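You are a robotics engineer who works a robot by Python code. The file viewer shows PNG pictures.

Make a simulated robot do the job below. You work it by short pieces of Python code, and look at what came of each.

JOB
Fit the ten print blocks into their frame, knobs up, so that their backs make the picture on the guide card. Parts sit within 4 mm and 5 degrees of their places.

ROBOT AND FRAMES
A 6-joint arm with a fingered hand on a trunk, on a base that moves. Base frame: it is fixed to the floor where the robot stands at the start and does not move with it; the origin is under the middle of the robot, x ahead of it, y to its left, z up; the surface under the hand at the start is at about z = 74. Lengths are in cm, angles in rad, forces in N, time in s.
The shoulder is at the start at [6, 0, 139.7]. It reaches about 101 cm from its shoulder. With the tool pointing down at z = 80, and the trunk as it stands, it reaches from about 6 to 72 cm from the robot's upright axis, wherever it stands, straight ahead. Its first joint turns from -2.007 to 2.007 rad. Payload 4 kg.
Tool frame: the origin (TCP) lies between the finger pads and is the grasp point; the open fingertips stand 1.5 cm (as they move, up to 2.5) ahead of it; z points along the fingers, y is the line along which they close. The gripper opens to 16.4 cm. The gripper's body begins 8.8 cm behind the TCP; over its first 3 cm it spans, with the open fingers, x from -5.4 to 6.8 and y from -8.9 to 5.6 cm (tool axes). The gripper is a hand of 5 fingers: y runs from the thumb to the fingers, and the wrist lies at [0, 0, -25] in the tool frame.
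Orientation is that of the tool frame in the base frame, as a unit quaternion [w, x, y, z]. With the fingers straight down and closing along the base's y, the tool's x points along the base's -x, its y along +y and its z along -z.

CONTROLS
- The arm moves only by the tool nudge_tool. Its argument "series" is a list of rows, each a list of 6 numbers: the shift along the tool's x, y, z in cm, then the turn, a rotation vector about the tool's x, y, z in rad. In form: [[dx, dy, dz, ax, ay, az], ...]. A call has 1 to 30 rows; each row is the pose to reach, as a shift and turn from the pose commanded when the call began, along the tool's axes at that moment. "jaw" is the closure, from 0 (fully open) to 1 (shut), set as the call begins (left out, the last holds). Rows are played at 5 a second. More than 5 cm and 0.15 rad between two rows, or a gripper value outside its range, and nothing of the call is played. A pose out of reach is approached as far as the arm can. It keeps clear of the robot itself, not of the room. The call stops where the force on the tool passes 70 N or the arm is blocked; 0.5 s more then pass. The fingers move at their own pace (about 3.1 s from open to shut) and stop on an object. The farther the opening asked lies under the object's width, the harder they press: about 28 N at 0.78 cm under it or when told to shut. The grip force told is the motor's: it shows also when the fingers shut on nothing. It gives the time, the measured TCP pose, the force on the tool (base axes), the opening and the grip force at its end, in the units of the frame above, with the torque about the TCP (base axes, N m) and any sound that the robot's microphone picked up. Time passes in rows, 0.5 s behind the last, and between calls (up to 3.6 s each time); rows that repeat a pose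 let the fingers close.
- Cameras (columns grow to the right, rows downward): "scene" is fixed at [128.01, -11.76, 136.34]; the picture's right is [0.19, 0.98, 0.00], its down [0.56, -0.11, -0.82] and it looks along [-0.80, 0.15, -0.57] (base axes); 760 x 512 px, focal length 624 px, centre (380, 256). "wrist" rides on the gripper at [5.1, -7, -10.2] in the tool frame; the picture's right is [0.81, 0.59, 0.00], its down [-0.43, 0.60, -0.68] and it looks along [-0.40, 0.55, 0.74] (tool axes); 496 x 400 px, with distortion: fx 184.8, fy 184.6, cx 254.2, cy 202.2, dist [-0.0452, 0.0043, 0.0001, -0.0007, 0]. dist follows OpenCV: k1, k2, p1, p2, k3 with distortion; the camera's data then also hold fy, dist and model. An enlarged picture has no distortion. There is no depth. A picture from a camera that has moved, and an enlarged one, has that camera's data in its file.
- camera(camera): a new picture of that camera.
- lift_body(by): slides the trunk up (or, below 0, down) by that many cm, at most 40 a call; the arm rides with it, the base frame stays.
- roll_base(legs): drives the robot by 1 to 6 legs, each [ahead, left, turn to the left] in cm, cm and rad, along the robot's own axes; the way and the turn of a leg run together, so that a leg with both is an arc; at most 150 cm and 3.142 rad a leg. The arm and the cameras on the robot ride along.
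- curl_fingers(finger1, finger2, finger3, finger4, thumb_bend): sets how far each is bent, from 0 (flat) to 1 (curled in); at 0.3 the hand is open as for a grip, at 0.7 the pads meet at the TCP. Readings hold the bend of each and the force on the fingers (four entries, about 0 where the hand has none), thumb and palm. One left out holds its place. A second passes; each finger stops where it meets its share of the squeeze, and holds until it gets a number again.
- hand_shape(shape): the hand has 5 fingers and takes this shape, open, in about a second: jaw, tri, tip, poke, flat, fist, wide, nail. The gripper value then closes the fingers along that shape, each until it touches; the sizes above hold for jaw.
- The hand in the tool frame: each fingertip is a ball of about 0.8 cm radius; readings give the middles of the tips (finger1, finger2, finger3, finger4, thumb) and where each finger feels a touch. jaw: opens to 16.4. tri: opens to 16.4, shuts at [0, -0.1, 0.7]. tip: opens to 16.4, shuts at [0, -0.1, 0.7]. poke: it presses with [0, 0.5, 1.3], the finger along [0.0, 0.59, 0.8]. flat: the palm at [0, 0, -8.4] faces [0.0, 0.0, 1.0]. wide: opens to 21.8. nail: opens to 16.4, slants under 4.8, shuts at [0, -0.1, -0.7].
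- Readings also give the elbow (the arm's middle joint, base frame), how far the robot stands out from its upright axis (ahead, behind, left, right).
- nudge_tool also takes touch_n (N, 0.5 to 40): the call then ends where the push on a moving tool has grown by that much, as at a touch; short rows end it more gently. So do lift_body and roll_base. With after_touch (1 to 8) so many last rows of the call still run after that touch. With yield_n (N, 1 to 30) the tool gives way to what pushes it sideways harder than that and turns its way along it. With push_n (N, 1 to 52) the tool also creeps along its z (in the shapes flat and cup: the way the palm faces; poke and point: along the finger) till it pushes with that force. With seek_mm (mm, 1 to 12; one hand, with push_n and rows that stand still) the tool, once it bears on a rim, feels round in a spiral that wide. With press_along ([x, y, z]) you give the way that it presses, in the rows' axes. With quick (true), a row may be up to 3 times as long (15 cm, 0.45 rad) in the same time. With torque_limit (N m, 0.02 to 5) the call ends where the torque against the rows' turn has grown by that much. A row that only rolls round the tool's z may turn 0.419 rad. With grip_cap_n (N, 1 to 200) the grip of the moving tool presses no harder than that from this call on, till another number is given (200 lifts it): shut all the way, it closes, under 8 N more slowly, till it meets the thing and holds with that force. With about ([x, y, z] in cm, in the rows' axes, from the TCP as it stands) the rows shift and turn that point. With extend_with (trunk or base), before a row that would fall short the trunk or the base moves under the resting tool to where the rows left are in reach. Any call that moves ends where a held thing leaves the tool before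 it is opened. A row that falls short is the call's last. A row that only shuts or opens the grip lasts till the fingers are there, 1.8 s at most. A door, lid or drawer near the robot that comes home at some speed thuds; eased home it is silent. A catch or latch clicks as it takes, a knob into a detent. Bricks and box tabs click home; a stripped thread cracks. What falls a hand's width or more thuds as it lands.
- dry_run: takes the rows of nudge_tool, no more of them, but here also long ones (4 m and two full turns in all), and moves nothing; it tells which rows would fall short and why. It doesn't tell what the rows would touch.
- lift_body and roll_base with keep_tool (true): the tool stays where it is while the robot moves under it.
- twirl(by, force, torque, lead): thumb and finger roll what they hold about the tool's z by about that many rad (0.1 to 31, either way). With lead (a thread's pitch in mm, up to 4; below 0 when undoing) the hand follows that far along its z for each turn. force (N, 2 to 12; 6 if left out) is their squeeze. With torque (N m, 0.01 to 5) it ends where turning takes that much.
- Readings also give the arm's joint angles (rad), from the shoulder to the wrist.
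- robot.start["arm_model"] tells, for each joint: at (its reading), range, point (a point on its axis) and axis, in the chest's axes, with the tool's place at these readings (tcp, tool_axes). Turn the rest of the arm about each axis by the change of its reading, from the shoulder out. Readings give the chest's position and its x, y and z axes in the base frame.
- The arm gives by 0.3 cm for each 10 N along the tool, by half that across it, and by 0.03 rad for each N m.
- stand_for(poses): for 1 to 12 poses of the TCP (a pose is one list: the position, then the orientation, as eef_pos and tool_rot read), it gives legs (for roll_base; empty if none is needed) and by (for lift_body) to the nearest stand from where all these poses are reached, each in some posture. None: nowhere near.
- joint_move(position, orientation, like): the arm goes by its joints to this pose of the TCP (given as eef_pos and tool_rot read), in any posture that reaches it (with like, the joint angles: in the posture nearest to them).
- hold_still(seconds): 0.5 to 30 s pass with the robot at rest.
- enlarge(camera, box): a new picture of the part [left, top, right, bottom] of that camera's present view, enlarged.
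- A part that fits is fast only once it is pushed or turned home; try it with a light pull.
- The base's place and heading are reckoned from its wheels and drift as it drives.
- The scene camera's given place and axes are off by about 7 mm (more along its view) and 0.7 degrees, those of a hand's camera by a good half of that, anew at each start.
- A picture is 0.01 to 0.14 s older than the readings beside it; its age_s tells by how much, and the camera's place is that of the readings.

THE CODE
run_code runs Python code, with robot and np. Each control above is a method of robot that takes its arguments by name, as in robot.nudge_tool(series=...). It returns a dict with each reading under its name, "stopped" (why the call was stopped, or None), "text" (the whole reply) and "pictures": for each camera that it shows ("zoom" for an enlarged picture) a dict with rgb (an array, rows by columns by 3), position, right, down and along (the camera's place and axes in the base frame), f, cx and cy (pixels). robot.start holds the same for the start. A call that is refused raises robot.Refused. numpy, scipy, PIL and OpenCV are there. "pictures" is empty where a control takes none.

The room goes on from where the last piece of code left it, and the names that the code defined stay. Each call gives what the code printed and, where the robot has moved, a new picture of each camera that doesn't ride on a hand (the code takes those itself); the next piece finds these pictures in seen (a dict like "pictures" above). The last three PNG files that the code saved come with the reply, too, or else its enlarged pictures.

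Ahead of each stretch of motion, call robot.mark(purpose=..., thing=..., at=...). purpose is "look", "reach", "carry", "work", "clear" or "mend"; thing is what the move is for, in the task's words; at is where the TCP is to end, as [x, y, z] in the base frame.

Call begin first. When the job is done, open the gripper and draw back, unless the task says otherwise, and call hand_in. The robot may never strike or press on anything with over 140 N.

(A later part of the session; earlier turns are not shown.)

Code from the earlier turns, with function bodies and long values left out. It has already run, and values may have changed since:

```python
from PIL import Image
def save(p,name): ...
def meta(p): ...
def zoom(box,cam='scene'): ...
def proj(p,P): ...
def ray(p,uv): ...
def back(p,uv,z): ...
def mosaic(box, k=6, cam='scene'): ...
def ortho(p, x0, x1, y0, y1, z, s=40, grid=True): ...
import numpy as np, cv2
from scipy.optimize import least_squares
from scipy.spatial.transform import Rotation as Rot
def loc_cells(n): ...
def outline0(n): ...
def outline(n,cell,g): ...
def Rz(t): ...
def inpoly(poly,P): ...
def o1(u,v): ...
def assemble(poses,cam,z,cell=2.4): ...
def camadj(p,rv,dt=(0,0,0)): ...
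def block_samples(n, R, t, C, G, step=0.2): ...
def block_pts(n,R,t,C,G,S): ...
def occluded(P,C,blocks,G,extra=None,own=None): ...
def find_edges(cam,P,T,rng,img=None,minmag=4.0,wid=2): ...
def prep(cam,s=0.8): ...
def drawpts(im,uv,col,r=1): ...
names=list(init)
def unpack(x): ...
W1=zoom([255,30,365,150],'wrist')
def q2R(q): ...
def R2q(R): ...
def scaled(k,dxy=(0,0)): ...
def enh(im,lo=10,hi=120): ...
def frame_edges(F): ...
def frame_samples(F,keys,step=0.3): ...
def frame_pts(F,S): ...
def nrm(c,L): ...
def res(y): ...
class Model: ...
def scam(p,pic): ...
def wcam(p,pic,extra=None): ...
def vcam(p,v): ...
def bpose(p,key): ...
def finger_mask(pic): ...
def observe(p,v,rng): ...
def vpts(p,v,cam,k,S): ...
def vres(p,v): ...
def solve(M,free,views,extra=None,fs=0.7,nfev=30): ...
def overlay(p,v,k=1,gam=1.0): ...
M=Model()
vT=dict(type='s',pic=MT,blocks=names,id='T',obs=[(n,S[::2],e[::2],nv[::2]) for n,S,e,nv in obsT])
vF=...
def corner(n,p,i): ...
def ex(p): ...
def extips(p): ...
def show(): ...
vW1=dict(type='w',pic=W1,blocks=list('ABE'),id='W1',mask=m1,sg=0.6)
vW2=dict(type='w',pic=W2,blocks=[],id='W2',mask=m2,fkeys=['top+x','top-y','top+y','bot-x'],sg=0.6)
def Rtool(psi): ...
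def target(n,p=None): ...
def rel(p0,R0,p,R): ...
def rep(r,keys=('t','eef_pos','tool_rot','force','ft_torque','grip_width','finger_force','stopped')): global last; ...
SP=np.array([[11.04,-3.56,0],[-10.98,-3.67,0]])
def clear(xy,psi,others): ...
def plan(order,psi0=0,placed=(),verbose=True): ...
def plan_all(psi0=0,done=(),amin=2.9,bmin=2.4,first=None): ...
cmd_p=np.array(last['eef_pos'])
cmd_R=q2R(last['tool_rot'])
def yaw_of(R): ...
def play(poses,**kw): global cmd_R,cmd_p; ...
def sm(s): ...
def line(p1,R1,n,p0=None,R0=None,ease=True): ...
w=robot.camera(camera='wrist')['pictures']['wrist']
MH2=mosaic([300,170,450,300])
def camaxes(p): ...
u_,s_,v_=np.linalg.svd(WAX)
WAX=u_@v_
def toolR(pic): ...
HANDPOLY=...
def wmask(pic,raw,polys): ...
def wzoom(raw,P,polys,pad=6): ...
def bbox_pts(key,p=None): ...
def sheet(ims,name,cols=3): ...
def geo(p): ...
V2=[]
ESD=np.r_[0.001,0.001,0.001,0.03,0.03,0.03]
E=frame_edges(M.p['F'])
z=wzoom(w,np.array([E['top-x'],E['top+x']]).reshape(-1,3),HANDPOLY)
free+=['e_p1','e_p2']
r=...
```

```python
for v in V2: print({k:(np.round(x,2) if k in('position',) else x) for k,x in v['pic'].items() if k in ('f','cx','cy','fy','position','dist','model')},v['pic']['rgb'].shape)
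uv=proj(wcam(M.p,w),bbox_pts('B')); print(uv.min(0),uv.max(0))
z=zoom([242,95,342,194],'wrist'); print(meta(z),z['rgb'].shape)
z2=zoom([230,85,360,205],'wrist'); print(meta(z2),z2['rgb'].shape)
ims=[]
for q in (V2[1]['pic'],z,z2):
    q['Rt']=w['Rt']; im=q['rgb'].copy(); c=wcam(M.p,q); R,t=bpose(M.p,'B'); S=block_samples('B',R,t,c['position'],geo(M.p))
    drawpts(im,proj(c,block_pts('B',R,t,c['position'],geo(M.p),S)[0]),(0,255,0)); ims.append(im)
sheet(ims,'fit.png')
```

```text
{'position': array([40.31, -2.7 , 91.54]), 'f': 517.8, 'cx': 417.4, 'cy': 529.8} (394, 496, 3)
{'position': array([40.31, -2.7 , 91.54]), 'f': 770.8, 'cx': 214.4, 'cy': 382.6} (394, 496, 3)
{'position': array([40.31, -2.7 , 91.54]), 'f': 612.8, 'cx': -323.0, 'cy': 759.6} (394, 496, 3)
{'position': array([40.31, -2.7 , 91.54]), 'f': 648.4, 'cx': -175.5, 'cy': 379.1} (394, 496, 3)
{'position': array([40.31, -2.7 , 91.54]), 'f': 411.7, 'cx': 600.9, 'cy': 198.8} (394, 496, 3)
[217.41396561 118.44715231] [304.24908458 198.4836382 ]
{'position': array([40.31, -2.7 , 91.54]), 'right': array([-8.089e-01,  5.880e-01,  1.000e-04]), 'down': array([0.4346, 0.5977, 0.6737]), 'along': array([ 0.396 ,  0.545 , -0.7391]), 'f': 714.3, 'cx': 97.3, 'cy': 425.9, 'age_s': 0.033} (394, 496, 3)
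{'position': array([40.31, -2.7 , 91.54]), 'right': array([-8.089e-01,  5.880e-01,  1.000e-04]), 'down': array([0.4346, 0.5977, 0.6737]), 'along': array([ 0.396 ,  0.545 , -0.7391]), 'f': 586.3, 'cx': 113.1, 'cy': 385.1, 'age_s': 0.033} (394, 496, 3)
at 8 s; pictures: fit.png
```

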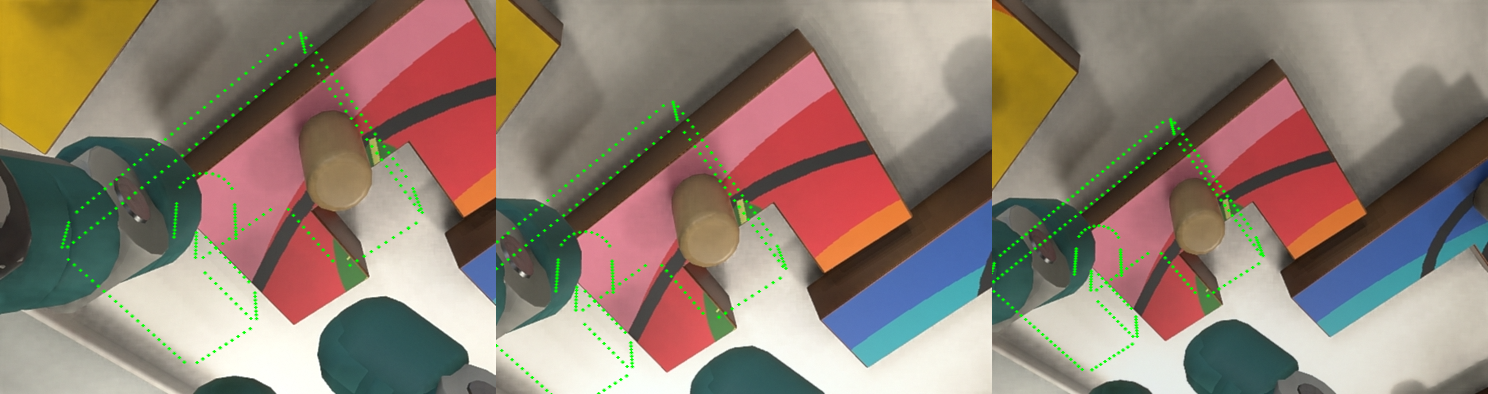

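```python
MT2=mosaic([265,165,545,315]); save(MT2,'MT2.png')
c=wcam(M.p,z); zt=M.p['zt'][0]
pts=back(c,[[318,53],[171,372],[415,214]],zt); print(pts)
o=outline('B',M.p['G'][0],M.p['G'][1])[[0,2,7]]
def res(x): return ((o@Rz(x[2])[:2,:2].T+x[:2])-pts[:,:2]).ravel()
rr=least_squares(res,M.p['b_B']); print(rr.x,rr.fun)
M.p['b_B2']=rr.x
ov=MT2['rgb'].copy(); c=scam(M.p,MT2)
for k in [n for n in names if n!='B']+['B2']:
    R,t=bpose(M.p,k); S=block_samples(k[0],R,t,c['position'],geo(M.p)); drawpts(ov,proj(c,block_pts(k[0],R,t,c['position'],geo(M.p),S)[0]),(0,255,0))
Image.fromarray(ov).save('MT2.png')
```

```text
[[39.31596924  3.26569743 75.80161785]
 [45.98930846  8.3836418  75.80161785]
 [38.93997836  7.77643815 75.80161785]]
[42.7493369   4.58569489  0.07813394] [-0.01550068 -0.08581187  0.02033631  0.01624726 -0.00483563  0.06956461]
at 8 s; pictures: MT2.png
```

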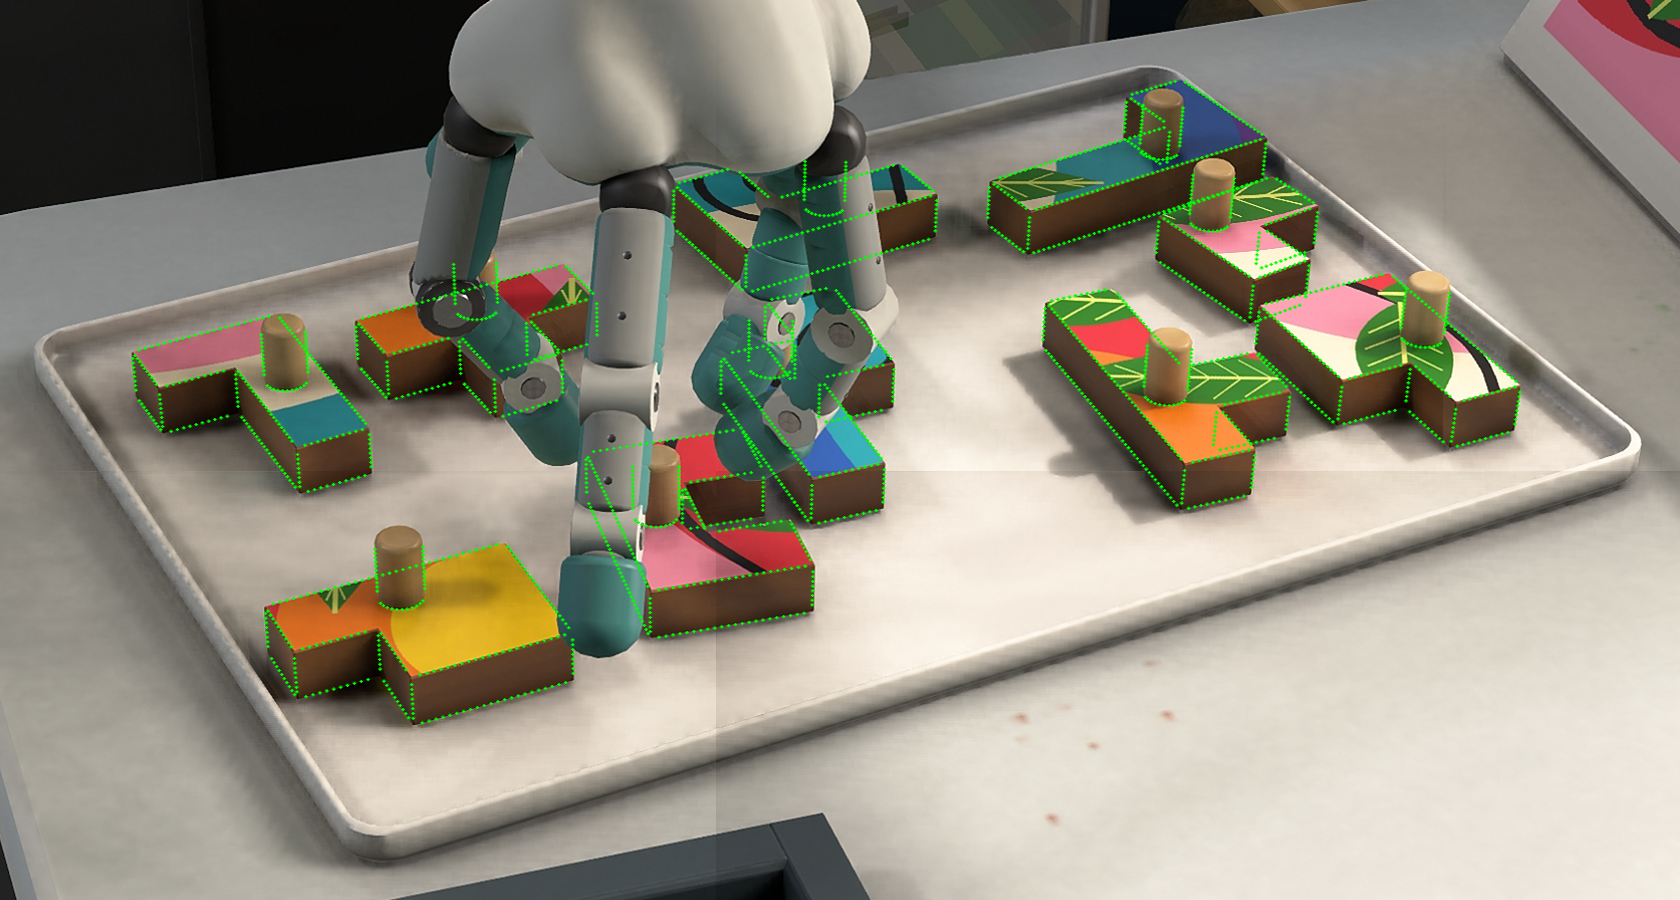

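```python
pres=[n for n in names if n!='B']+['B2']
z['mask']=wmask(z,w,HANDPOLY)
V2[1]=dict(type='w',pic=z,blocks=['B2'],present=pres,id='p2',mask=z['mask'],sg=0.8,w=0.6)
for v in V2: v['present']=pres
mk=np.zeros(MT2['rgb'].shape[:2],bool); mk[:470,:]=True; mk[:,:652]=True; mk[:500,700:]=True
vT2=dict(type='s',pic=MT2,blocks=['B2'],present=pres,id='T2',mask=mk)
free+=['b_B2']
for rng in (5,3):
    for v in V2+[vT2]: observe(M.p,v,rng if v['blocks'] else 3)
    r=solve(M,free,[vT,vF,vW1,vW2,vT2]+V2,extra=extips)
show(); print([round(np.median(abs(vres(M.p,v))),2) for v in [vT,vF,vW1,vW2,vT2]+V2], M.p['b_B2'],M.sd['b_B2'],M.p['e_p2'])
zz=zoom([205,125,335,240],'wrist'); zz['Rt']=w['Rt']; c=wcam(M.p,zz); im=cv2.resize(zz['rgb'],None,fx=2,fy=2,interpolation=cv2.INTER_CUBIC)
T=np.array(last['fingertips'])@w['Rt'].T+np.array(last['eef_pos'])
im2=MH2['rgb'].copy(); c2=scam(M.p,MH2)
for t in T:
    cv2.circle(im,tuple(np.int32(2*proj(c,t))),int(2*0.8*c['f']/((t-c['position'])@c['along'])),(255,0,0),1)
    cv2.circle(im2,tuple(np.int32(proj(c2,t))),int(0.8*c2['f']/((t-c2['position'])@c2['along'])),(255,0,0),1)
sheet([im,im2],'fit.png')
```

```text
s_rv [ 0.0011 -0.0026 -0.0061] +- [0.0007 0.0008 0.003 ]
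s_dt [ 0.1636  0.339  -0.4056] +- [0.351  0.2321 0.2142]
w_rv [ 0.0013 -0.0009  0.0015] +- [0.0022 0.0013 0.003 ]
w_dt [-0.1362  0.0695  0.1604] +- [0.252  0.0938 0.1648]
G [2.4154 0.075  1.6176 0.6485] +- [0.0105 0.0068 0.0139 0.0069]
zt [75.806] +- [0.1819]
F [6.97300e+01 6.97000e-02 1.12200e-01 7.56848e+01 2.49520e+01 1.53123e+01
 2.17712e+01 1.21740e+01 1.07630e+00 5.95400e-01 1.35600e-01] +- [0.2509 0.0801 0.0031 0.1873 0.0949 0.0576 0.0925 0.0467 0.0194 0.0445
 0.0207]
tipo [ 0.1802 -0.2421] +- [0.0809 0.112 ]
[np.float64(0.25), np.float64(0.19), np.float64(0.24), np.float64(0.11), np.float64(0.18), np.float64(0.31), np.float64(0.29), np.float64(0.37), np.float64(0.18), np.float64(0.08)] [42.72496949  4.62800608  0.07659998] [0.25503203 0.0794362  0.00607109] [ 0.00024581  0.00021822  0.00011078 -0.01034708  0.00694093  0.00365233]
at 8 s; pictures: fit.png
```

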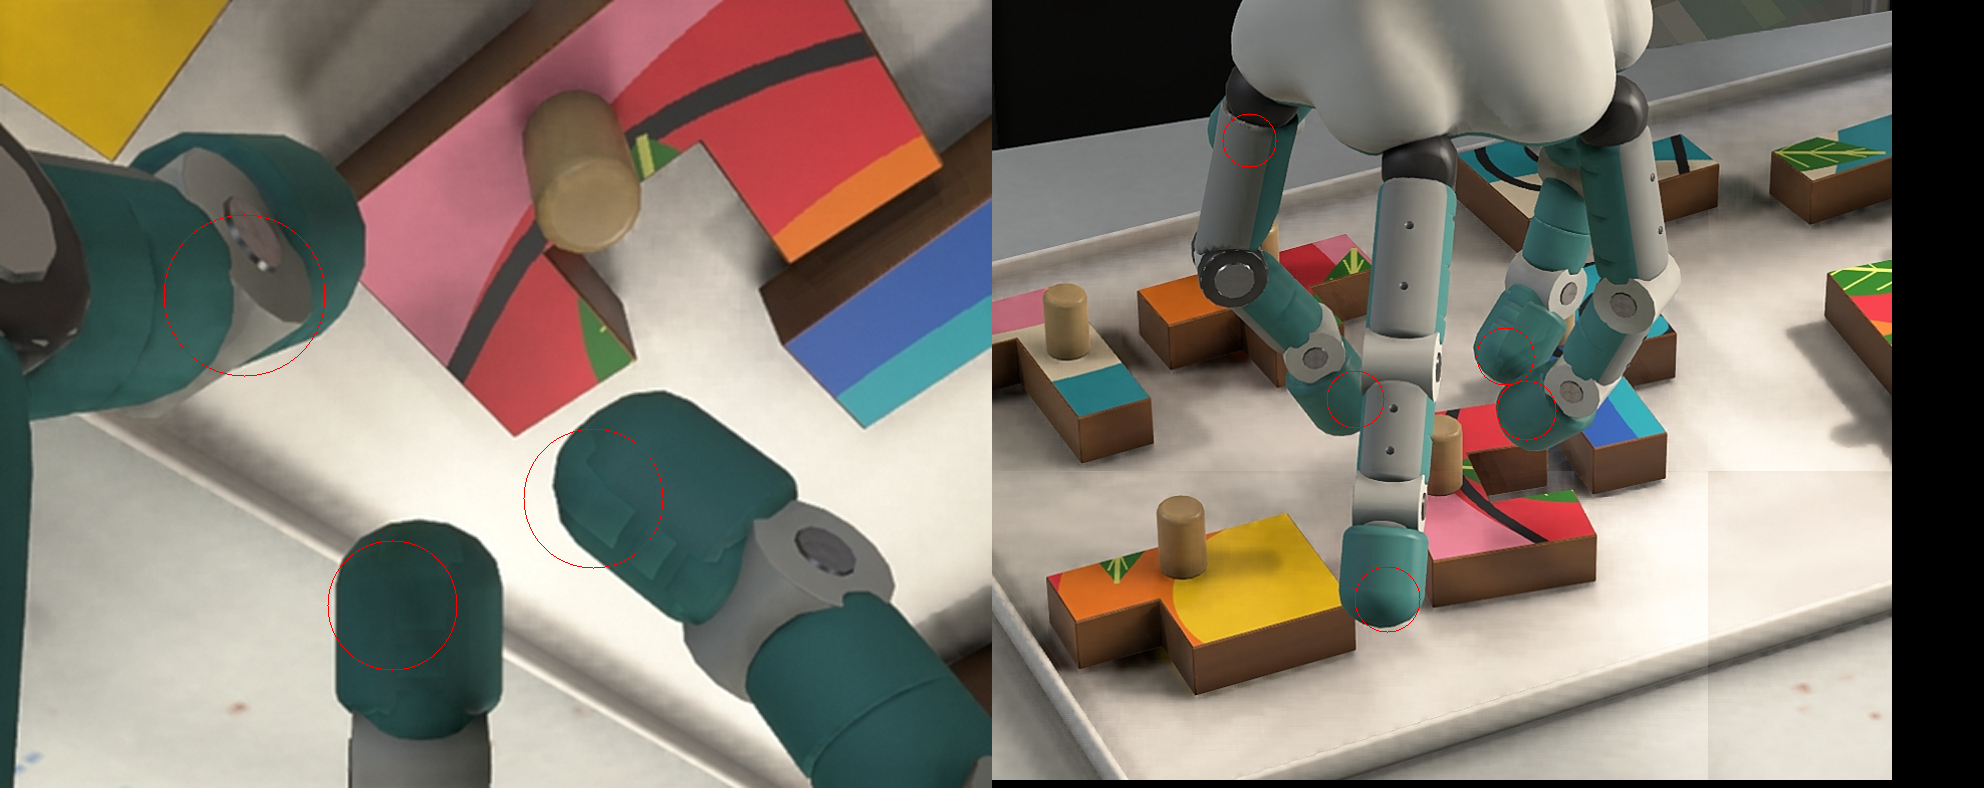

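```python
tl2=np.array(last['fingertips']); p2=np.array(last['eef_pos']); R2=w['Rt']
M.p['pin']=np.array([1.3,-1.2,0.85]); M.prior['pin']=(M.p['pin'].copy(),np.array([1,1,0.5]))
def pinpt(p,tl,i,side):
    u=np.r_[tl[i,:2]/np.linalg.norm(tl[i,:2]),0]; n=np.array([u[1],-u[0],0]); n*=np.sign(n[0])
    return tl[i]+u*p['pin'][0]+np.array([0,0,p['pin'][1]])+side*n*p['pin'][2]
tl2s=tl2.copy(); tl2s[[1,2,4],2]=0.68
def expins(p):
    cw=wcam(p,zz,None); cs=scam(p,MH2); W=lambda q:p2+R2@q
    r=[(proj(cw,W(pinpt(p,tl2s,4,1)))-np.array([253,232])/2)/2.5,(proj(cw,W(pinpt(p,tl2s,1,1)))-np.array([826,550])/2)/2.5]
    for i,uv in ((4,(322,356)),(1,(577,292)),(2,(580,392))): r.append((proj(cs,W(pinpt(p,tl2s,i,-1)))-np.array(uv))/2.5)
    r.append([(proj(cw,W(tl2s[2]))[0]-419/2)/1.5])
    return np.concatenate(r)
free+=['pin']
allV=[vT,vF,vW1,vW2,vT2]+V2
r=solve(M,free,allV,extra=lambda p:np.r_[extips(p),expins(p)])
show(); print(M.p['pin'],np.round(expins(M.p),1),np.round(extips(M.p),1)); print(M.p['b_B2'],M.sd['b_B2'],M.p['e_p2'])
```

```text
s_rv [ 0.0011 -0.0025 -0.0044] +- [0.0007 0.0008 0.0027]
s_dt [ 0.2372  0.349  -0.411 ] +- [0.2888 0.2149 0.1982]
w_rv [-0.0001 -0.0009  0.0003] +- [0.002  0.0013 0.0027]
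w_dt [-0.4806 -0.1297  0.0133] +- [0.0469 0.0543 0.1269]
G [2.4078 0.0747 1.612  0.6466] +- [0.0103 0.0067 0.0139 0.0068]
zt [76.0172] +- [0.1417]
F [ 6.99861e+01 -6.51000e-02  1.13800e-01  7.59025e+01  2.48642e+01
  1.52571e+01  2.16978e+01  1.21304e+01  1.07430e+00  6.03900e-01
  1.36000e-01] +- [0.0848 0.0644 0.0027 0.1473 0.0935 0.0568 0.0909 0.0459 0.0193 0.0444
 0.0206]
tipo [ 0.2192 -0.2204] +- [0.0776 0.1095]
[ 1.36724031 -1.79617476  0.95838991] [ 0.2 -3.  -2.1  4.  -0.1  4.4  0.8 -0.3 -2.7 -3.5  1.2] [ 1.3 -1.1  1.2  0.6  0.9 -0.4  0.8  0.8]
[43.05874803  4.43264836  0.07806434] [0.04771811 0.03593656 0.00585149] [ 1.80458104e-04  1.39552991e-05  3.46950989e-04 -6.51615445e-03
  8.11129682e-03  7.71451318e-03]
at 8 s; pictures: none, as the robot has not moved
```

```python
M.p['pin']=np.array([1.3,-1.7,0.9,1.3,-1.7,0.9]); M.prior['pin']=(M.p['pin'].copy(),np.array([1,1,0.3,1,1,0.3]))
def pinpt(p,tl,i,side):
    u=np.r_[tl[i,:2]/np.linalg.norm(tl[i,:2]),0]; n=np.array([u[1],-u[0],0]); n*=np.sign(n[0]); q=p['pin'][3:] if i==4 else p['pin'][:3]
    return tl[i]+u*q[0]+np.array([0,0,q[1]])+side*n*q[2]
r=solve(M,free,allV,extra=lambda p:np.r_[extips(p),expins(p)])
show(); print(M.p['pin'],np.round(expins(M.p),1),np.round(extips(M.p),1)); print(M.p['b_B2'],M.sd['b_B2'],M.p['e_p2'])
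c=wcam(M.p,zz); im=cv2.resize(zz['rgb'],None,fx=2,fy=2,interpolation=cv2.INTER_CUBIC)
im2=MH2['rgb'].copy(); c2=scam(M.p,MH2)
for t in T:
    cv2.circle(im,tuple(np.int32(2*proj(c,t))),int(2*0.8*c['f']/((t-c['position'])@c['along'])),(255,0,0),1)
    cv2.circle(im2,tuple(np.int32(proj(c2,t))),int(0.8*c2['f']/((t-c2['position'])@c2['along'])),(255,0,0),1)
sheet([im,im2],'fit.png')
```

```text
s_rv [ 0.0011 -0.0026 -0.007 ] +- [0.0007 0.0008 0.0028]
s_dt [ 0.4542  0.2415 -0.293 ] +- [0.2883 0.2188 0.1969]
w_rv [ 0.0019 -0.001   0.0024] +- [0.002  0.0013 0.0027]
w_dt [-0.5098  0.0574 -0.006 ] +- [0.0491 0.0627 0.1265]
G [2.4135 0.075  1.6161 0.6479] +- [0.0103 0.0067 0.0138 0.0069]
zt [75.975] +- [0.1403]
F [7.00909e+01 1.34000e-02 1.11300e-01 7.58602e+01 2.49263e+01 1.52969e+01
 2.17488e+01 1.21616e+01 1.07560e+00 5.97300e-01 1.35700e-01] +- [0.0877 0.068  0.0028 0.1458 0.0924 0.056  0.0904 0.0454 0.0193 0.0444
 0.0207]
tipo [ 0.2126 -0.2081] +- [0.0774 0.109 ]
[ 1.68120701 -1.49460202  0.84652042  1.20264945 -2.05854179  0.93572059] [-0.   0.   0.2  0.4 -0.   0.1 -0.   0.6 -0.2 -0.  -0.1] [ 0.2 -0.9 -0.1  0.5 -0.  -0.5  0.   0.9]
[43.10782352  4.59337714  0.07557949] [0.04929616 0.04791482 0.0059431 ] [ 1.71283341e-04  1.76297199e-04  9.12051151e-05 -6.89674675e-03
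  2.45218187e-03  4.17382764e-04]
at 8 s; pictures: fit.png
```

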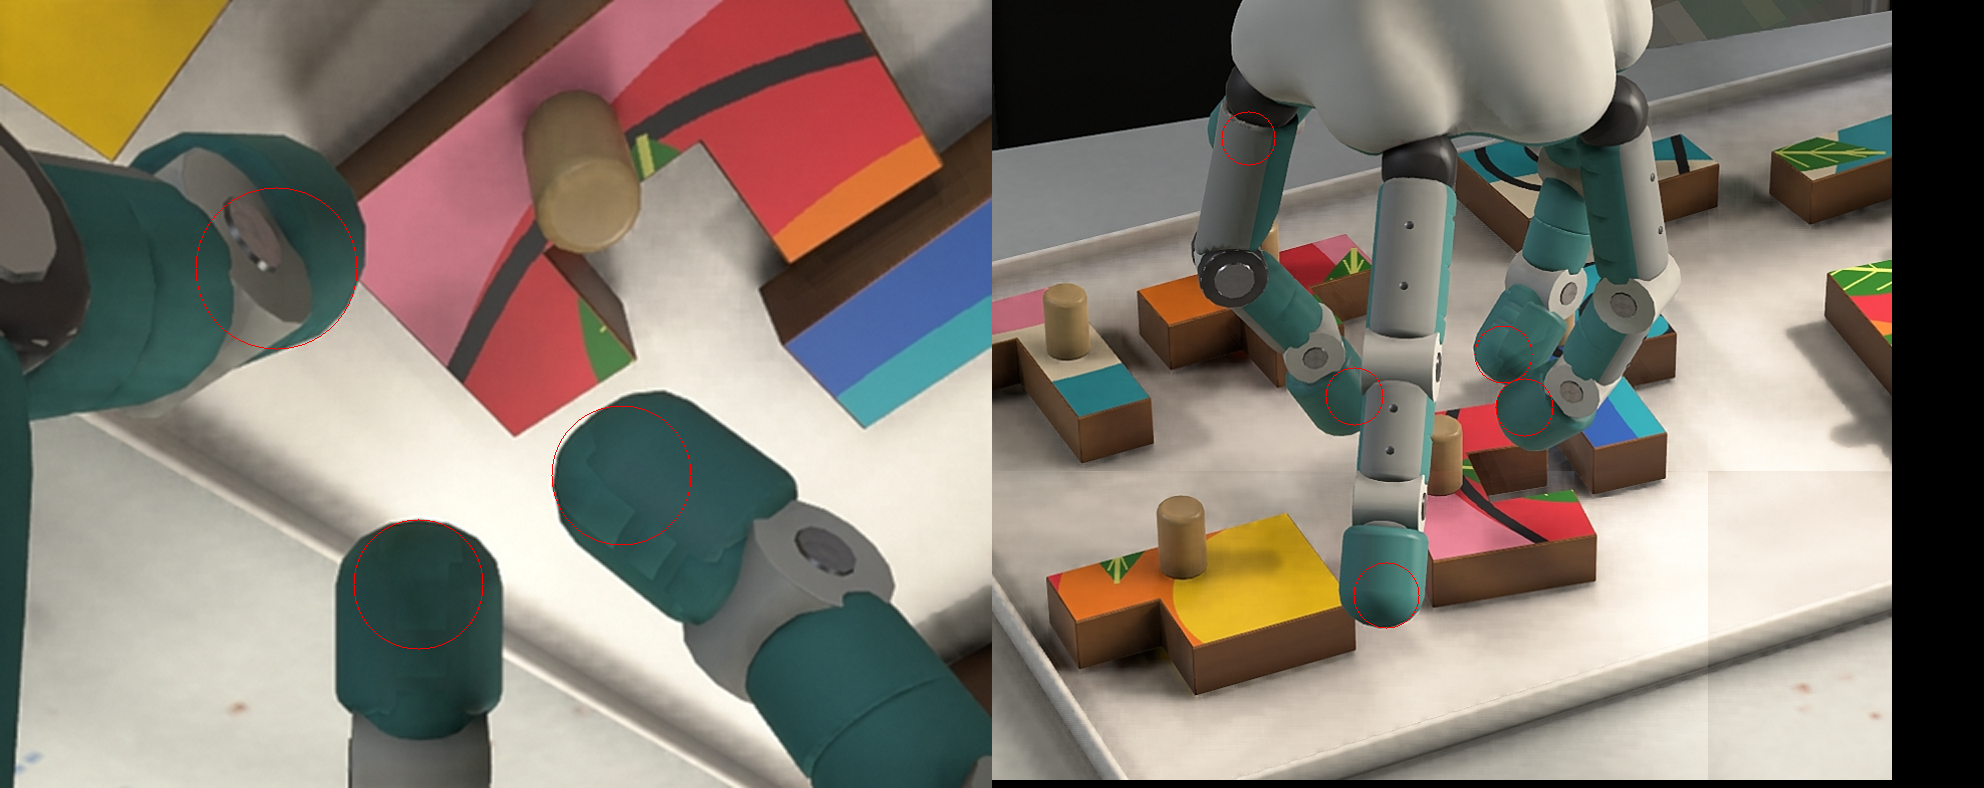

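```python
def err(): return np.array(last['eef_pos'])-cmd_p
def swoop(p1,R1,n,lat=0.55):
    # sideways and turning part is done early, the rest goes straight down
    p0,R0=cmd_p,cmd_R; rv=Rot.from_matrix(R1@R0.T).as_rotvec(); out=[]
    for i in range(1,n+1):
        s=i/n; a=sm(min(s/lat,1)); b=sm(s)**1.3
        out.append((p0+(np.asarray(p1)-p0)*np.array([a,a,b]),Rot.from_rotvec(rv*a).as_matrix()@R0))
    return out
GH=1.97
g=np.r_[M.p['b_B2'][:2],M.p['zt'][0]+GH]
robot.mark(purpose='reach',thing='print block (red and pink, U shape)',at=[float(a) for a in g])
r=play(swoop(g-err()*[0.7,0.7,1],Rtool(0),7,0.5),jaw=0.84,touch_n=6)
print(r['fingertips'],r['finger forces'])
w3=robot.camera(camera='wrist')['pictures']['wrist']
z3=zoom([180,70,340,230],'wrist'); MH3=mosaic([330,215,440,295]); sheet([cv2.resize(z3['rgb'],None,fx=1.5,fy=1.5),MH3['rgb']],'fit.png')
```

```text
t=10.6 | eef_pos=[43.11, 4.53, 77.81] | tool_rot=[-0.001, 0.001, 1.0, 0.0] | force=[-0.2, 0.1, 0.1] | ft_torque=[0.02, -0.04, 0.0] | grip_width=2.64 | finger_force=0.1 | stopped=None
   err to cmd [-0.08 -0.05 -0.22] yaw -0.11 sound None
[[11.27, -3.6, -1.1], [1.24, 1.68, 0.63], [-1.23, 1.7, 0.52], [-11.12, -3.58, -0.88], [-0.06, -2.09, 0.61]] [0.1, 0.0, 0.0, 0.1, 0.0, 0.0]
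at 11 s; pictures: scene, fit.png
```

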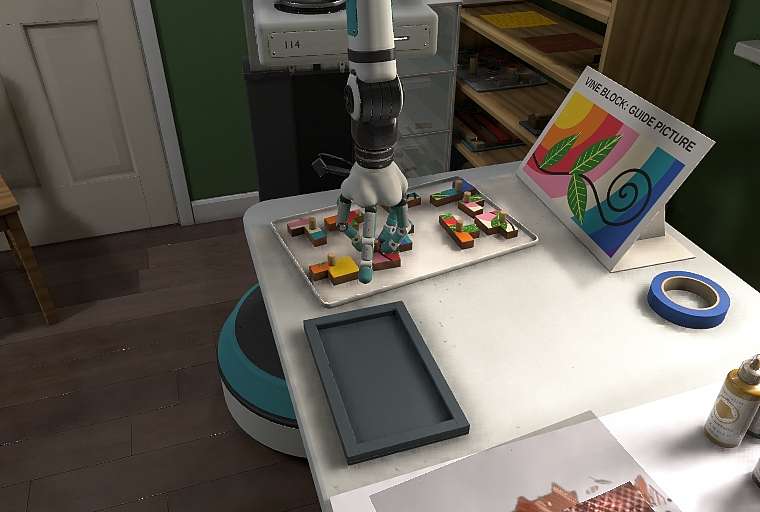

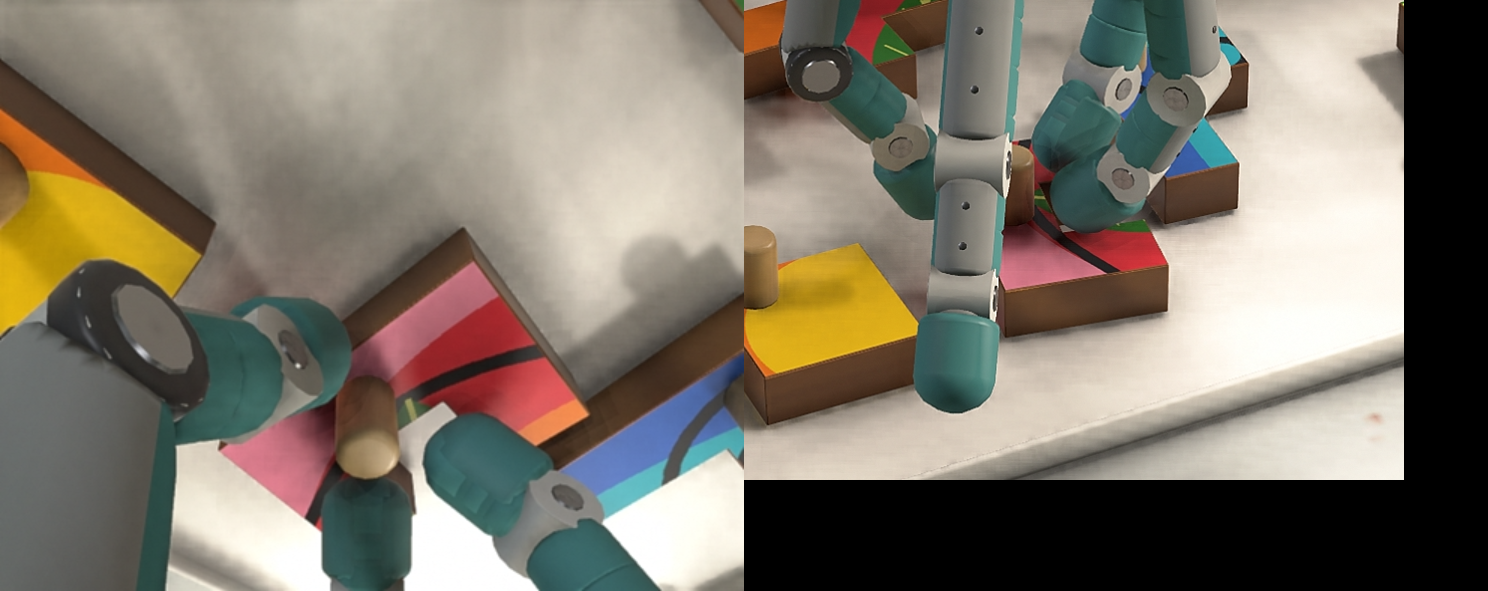

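```python
r=play([(cmd_p,cmd_R)]*2,jaw=1.0,grip_cap_n=14)
print(r['text'])
w4=robot.camera(camera='wrist')['pictures']['wrist']
z4=zoom([180,70,340,230],'wrist'); MH4=mosaic([330,215,440,295]); sheet([cv2.resize(z4['rgb'],None,fx=1.5,fy=1.5),MH4['rgb']],'fit.png')
```

```text
t=12.1 | eef_pos=[43.1, 4.52, 77.8] | tool_rot=[-0.001, 0.001, 1.0, 0.0] | force=[-0.1, -0.1, -1.0] | ft_torque=[0.04, -0.01, 0.01] | grip_width=1.09 | finger_force=13.8 | stopped=None
   err to cmd [-0.09 -0.06 -0.23] yaw -0.11 sound None
t: 12.1
eef_pos: [43.1, 4.52, 77.8]
tool_rot: [-0.001, 0.001, 1.0, 0.0]
force: [-0.1, -0.1, -1.0]
mean force: [-0.09, 0.03, 0.29]
ft_torque: [0.04, -0.01, 0.01]
grip_width: 1.09
finger_force: 13.8
shape: tri
bend: [0.12, 0.68, 0.68, 0.12, 0.68]
finger forces: [0.0, 7.5, 8.1, 0.0, 12.5, 0.0]
fingertips: [[10.61, -3.58, -0.45], [0.67, 1.03, 0.58], [-0.7, 0.95, 0.62], [-10.56, -3.37, -0.46], [0.02, -0.97, 0.56]]
touch: [-, [0.42, 0.56, 0.55], [-0.48, 0.65, 0.61], -, [-0.02, -0.5, 0.61]]
joint angles: [-0.12, 0.709, 0.0, 2.246, -0.003, 0.188, -1.447]
elbow: [31.8, 3.06, 142.17]
joints allow a turn about the tool's z of: [4.363, -1.571]
trunk travel left (down, up): [-70.5, 28.5]
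robot x, y, heading: [-0.03, 0.48, 0.0]
stands out: [54.9, 30.8, 30.8, 30.8]
chest position: [0.19, 0.11, 117.74]
chest axes: [[1.0, 0.0, -0.0014], [0.0, 1.0, -0.0011], [0.0014, 0.0011, 1.0]]
at 12 s; pictures: scene, fit.png
```

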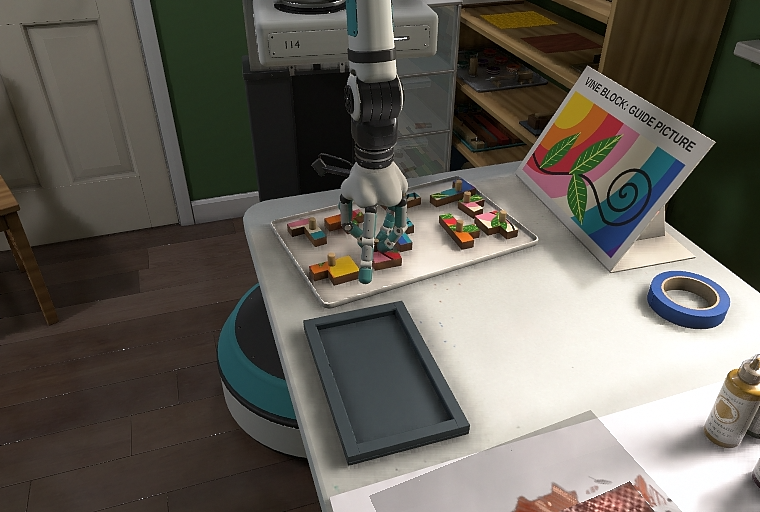

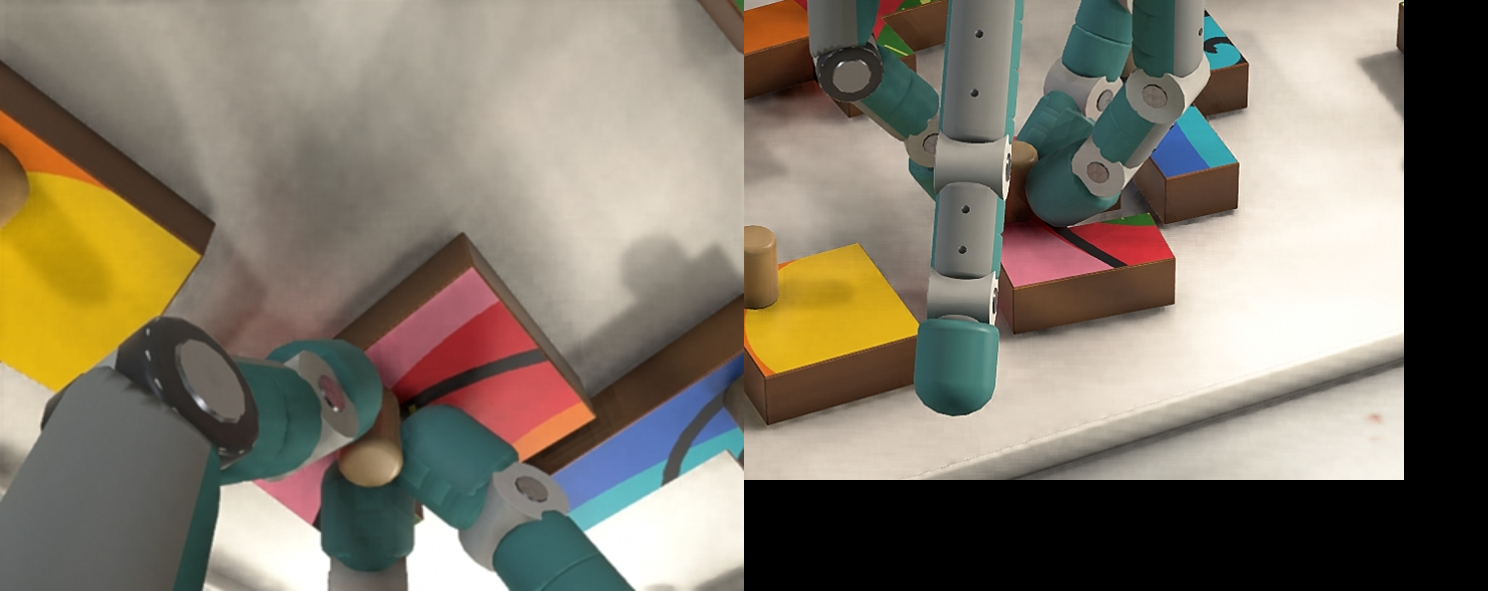

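```python
def clip01(s): return min(max(s,0),1)
def arc(p1,psi1,zc,psi0=None,nup=4,ndn=4,ov=1.5,vmax=4.0,wmax=0.14,R1=None):
    """rise to zc, travel and turn, sink to p1; the phases overlap"""
    p0,R0=cmd_p.copy(),cmd_R.copy(); p1=np.asarray(p1,float)
    psi0=PSI if psi0 is None else psi0; dpsi=np.radians(psi1-psi0); D=np.linalg.norm((p1-p0)[:2])
    R1=Rtool(psi1) if R1 is None else R1
    rest=Rot.from_matrix(R1@(Rz(dpsi)@R0).T).as_rotvec()
    def trap(s,f):  # trapezoid speed with smooth ends
        s=clip01(s); v=1/(1-f)
        return v*s*s/(2*f) if s<f else (1-v*(1-s)**2/(2*f) if s>1-f else v*(s-f/2))
    nl=max(D/vmax,abs(dpsi)/wmax,2)+3.0; f=3.0/nl
    f=min(f,0.5); t0=max(nup-ov,0); N=int(np.ceil(t0+nl+max(ndn-ov,0))); nl=N-t0-max(ndn-ov,0); out=[]
    for i in range(1,N+1):
        a=trap((i-t0)/nl,f); z=p0[2]+(zc-p0[2])*(sm(clip01(i/nup)) if nup else 1)+(p1[2]-zc)*(sm(clip01((i-(N-ndn))/ndn)) if ndn else 0)
        out.append((np.r_[(p0+(p1-p0)*a)[:2],z],Rot.from_rotvec(rest*a).as_matrix()@Rz(dpsi*a)@R0))
    return out
PSI=0.0
tB=target('B'); dps=np.degrees(M.p['F'][2]-M.p['b_B2'][2])
path=arc(np.r_[tB,80.2],PSI+dps-1.0,82.4,ndn=3)
print(len(path)); print(np.round([p for p,R in path],1))
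robot.mark(purpose='carry',thing='print block (red and pink, U shape)',at=[float(tB[0]),float(tB[1]),78.3])
r=play(path); PSI+=dps-1.0
print(r['fingertips'],r['finger forces'],r['chest position'],r['chest axes'])
w5=robot.camera(camera='wrist')['pictures']['wrist']; Image.fromarray(cv2.resize(w5['rgb'],None,fx=2,fy=2,interpolation=cv2.INTER_CUBIC)).save('wrist.png')
MH5=mosaic([290,250,480,470]); save(MH5,'MH5.png')
```

```text
13
[[43.2  4.6 78.7]
 [43.2  4.6 80.2]
 [43.3  4.5 81.7]
 [44.4  4.  82.4]
 [46.6  2.8 82.4]
 [49.9  1.2 82.4]
 [53.3 -0.5 82.4]
 [56.8 -2.2 82.4]
 [60.  -3.9 82.4]
 [62.2 -5.  82.4]
 [63.3 -5.5 81.8]
 [63.4 -5.6 80.8]
 [63.4 -5.6 80.2]]
t=15.2 | eef_pos=[63.49, -5.51, 80.26] | tool_rot=[0.0, -0.009, 1.0, -0.001] | force=[-0.5, 0.1, 0.0] | ft_torque=[0.01, 0.01, 0.03] | grip_width=1.09 | finger_force=13.8 | stopped=None
   err to cmd [0.06 0.08 0.06] yaw 1.03 sound None
[[8.94, -2.86, 0.5], [0.67, 1.03, 0.58], [-0.7, 0.95, 0.62], [-10.0, -3.28, 0.0], [0.02, -0.97, 0.56]] [0.0, 7.3, 7.9, 0.0, 12.1, 0.1] [0.32, 0.1, 117.68] [[1.0, 0.0, -0.0021], [0.0, 1.0, -0.0006], [0.0021, 0.0006, 1.0]]
at 15 s; pictures: scene, wrist.png, MH5.png
```

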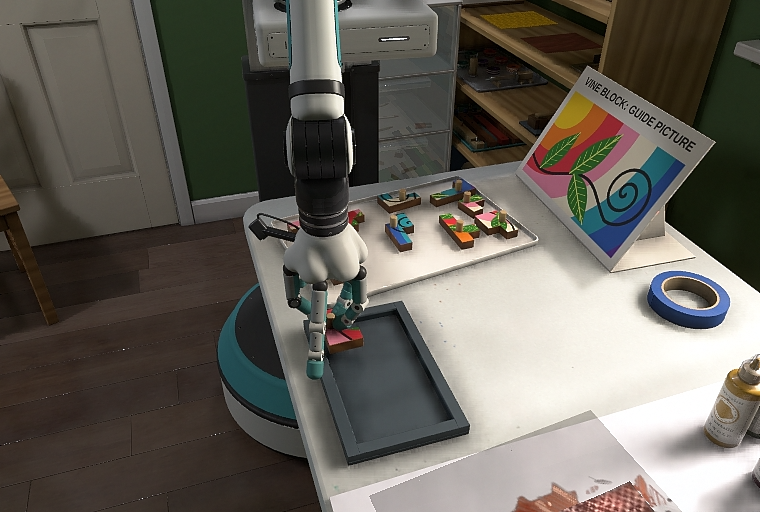

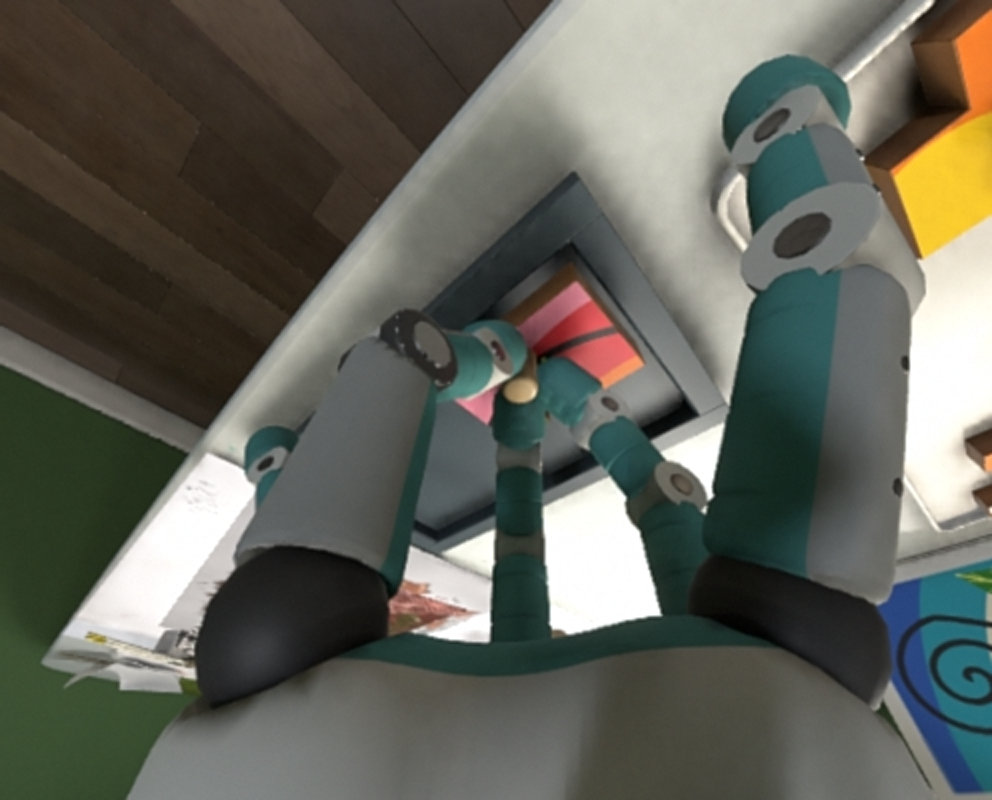

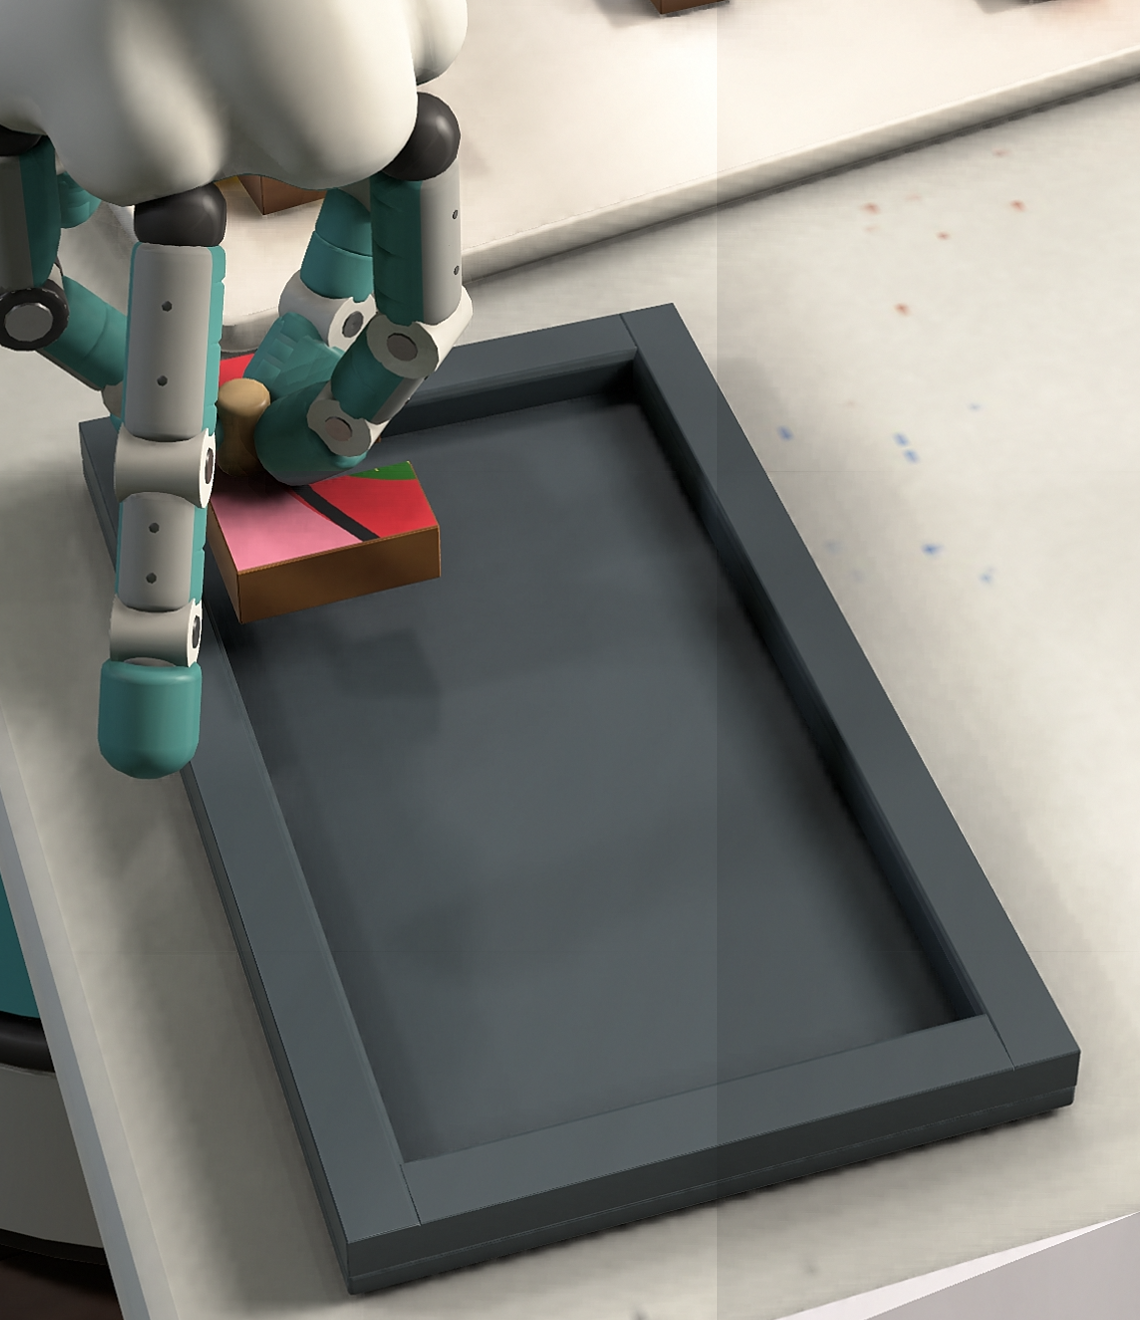

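```python
print(last['bend'])
GRIPPOLY=[[(60,400),(95,345),(97,305),(116,275),(124,255),(120,230),(127,211),(148,210),(168,175),(188,160),(200,152),(216,156),(228,162),(245,157),(262,165),(268,178),(282,175),(302,189),(315,200),(332,227),(354,238),(352,250),(360,200),(369,140),(368,115),(358,60),(372,30),(400,0),(496,0),(496,100),(487,145),(452,300),(450,345),(480,400)]]
GRIPPOLY=[[(60,400),(95,345),(97,305),(116,275),(124,255),(120,230),(127,211),(148,210),(168,175),(188,160),(200,152),(216,156),(228,162),(245,157),(262,165),(268,178),(282,175),(302,189),(315,200),(332,227),(354,238),(360,200),(369,140),(368,115),(358,60),(372,30),(440,0),(496,0),(496,400)]]
HOLES=[[(221,204),(243,203),(244,316),(198,316)],[(276,215),(290,226),(312,256),(326,305),(277,314)]]
def wmask(pic,raw,polys,holes=()):
    m0=np.zeros((400,496),np.uint8)
    for p in polys: cv2.fillPoly(m0,[np.int32(p)],1)
    if polys is GRIPPOLY:
        for p in HOLES: cv2.fillPoly(m0,[np.int32(p)],0)
    H,W=pic['rgb'].shape[:2]; U,V=np.meshgrid(np.arange(W)+.5,np.arange(H)+.5)
    uv=proj(raw,pic['position']+ray(pic,np.stack([U,V],-1))).astype(np.float32)-.5
    return cv2.remap(m0,uv[...,0],uv[...,1],cv2.INTER_NEAREST,borderValue=0)>0
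def hand_caps(r):
    p=np.array(r['eef_pos']); R=q2R(r['tool_rot']); caps=[]
    for i,t in enumerate(np.array(r['fingertips'])):
        rr=np.hypot(t[0],t[1]); u=np.r_[t[:2]/rr,0]
        if i in (1,2,4): u=np.array({1:[.588,.809,0],2:[-.588,.809,0],4:[0,-1.,0]}[i])
        Z=np.array([0,0,1.]); b=4.2*u-8.2*Z
        if rr<5: k=(4.0+0.45*rr)*u-3.1*Z; d=t+1.7*u-1.5*Z
        else: k=(b+t)/2+0.9*u; d=t-2.2*Z
        caps+=[(b,k,1.35),(k,d,1.25),(d,t,1.15)]
    caps+=[(np.array([0,0,-10.5]),np.array([0,0,-11.]),6.0),(np.array([0,0,-12.]),np.array([0,0,-40.]),4.6),(np.array([5.6,-7.7,-11.5]),np.array([2,-3,-13.]),2.3)]
    return [(p+R@a,p+R@b,c) for a,b,c in caps]
def caps_occ(caps):
    def f(P,d):
        occ=np.zeros(len(P),bool)
        for a,b,rad in caps:
            n=max(int(np.linalg.norm(b-a)/0.5),1)
            for s in np.linspace(0,1,n+1):
                v=a+(b-a)*s-P; t=np.clip((v*d).sum(1),0,None)
                occ|=np.linalg.norm(v-t[:,None]*d,axis=1)<rad
        return occ
    return f
def bpose(p,key):
    b=p['b_'+key]
    if len(b)==6: return Rot.from_rotvec([b[4],b[5],0]).as_matrix()@Rz(b[2]),np.array([b[0],b[1],b[3]])
    x,y,a=b
    if key.endswith('f'): z=p['F'][3]-p['F'][8]+p['G'][2]+p['dzf'][0]
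    else: z=p['zt'][0]
    return Rz(a),np.array([x,y,z])
w5b=robot.camera(camera='wrist')['pictures']['wrist']; print('change',np.abs(w5b['rgb'].astype(int)-w5['rgb'])[20:140,350:470].mean(),w5b['position'],w5['position'])
w5=w5b; w5['Rt']=toolR(w5); hov=last
M.p['b_Bh']=np.array([*(np.array(hov['eef_pos'])[:2]+[0,0.12]),M.p['b_B2'][2]+np.radians(1.1+1.8),hov['eef_pos'][2]-1.8,0,0])
M.p['e_p5']=np.zeros(6); M.prior['e_p5']=(np.zeros(6),ESD)
za=wzoom(w5,bbox_pts('Bh'),GRIPPOLY,pad=10)
zb=zoom([195,75,370,285],'wrist'); zb['Rt']=w5['Rt']; zb['mask']=wmask(zb,w5,GRIPPOLY)
V5=[dict(type='w',pic=za,blocks=['Bh'],id='p5',mask=za['mask'],w=0.6,step=0.15),
    dict(type='w',pic=zb,blocks=[],present=['Bh'],id='p5',mask=zb['mask'],fkeys=['top-y','top+y','bot-x','top+x'],w=0.8,sg=0.6),
    dict(type='s',pic=MH5,blocks=['Bh'],id='s5',occ=caps_occ(hand_caps(hov)),step=0.15)]
for v in V5: observe(M.p,v,10 if v['blocks'] else 4)
sheet([overlay(M.p,V5[0],1.5),overlay(M.p,V5[1],1.5,0.7),overlay(M.p,V5[2])[250:800,:600]],'fit0.png')
for rng in (10,5,3):
    for v in V5: observe(M.p,v,rng if v['blocks'] else 3)
    solve(M,['b_Bh','e_p5'],V5,fs=rng/4)
print(np.round(M.p['b_Bh'],3),np.round(M.sd['b_Bh'],3),np.round(M.p['e_p5'],4),[round(np.median(abs(vres(M.p,v))),2) for v in V5])
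sheet([overlay(M.p,V5[0],1.5),overlay(M.p,V5[1],1.5,0.7),overlay(M.p,V5[2])[250:800,:600]],'fit.png')
```

```text
[0.27, 0.68, 0.68, 0.17, 0.68]
change 1.215324074074074 [ 58.39 -12.55  90.38] [ 58.39 -12.55  90.38]
[ 6.3473e+01 -5.4070e+00  1.1800e-01  7.8433e+01 -3.0000e-03  2.1000e-02] [0.026 0.017 0.006 0.041 0.012 0.01 ] [-0.0011 -0.0004 -0.0008  0.0395 -0.0438 -0.0317] [np.float64(0.31), np.float64(0.9), np.float64(0.51)]
at 15 s; pictures: none, as the robot has not moved
```

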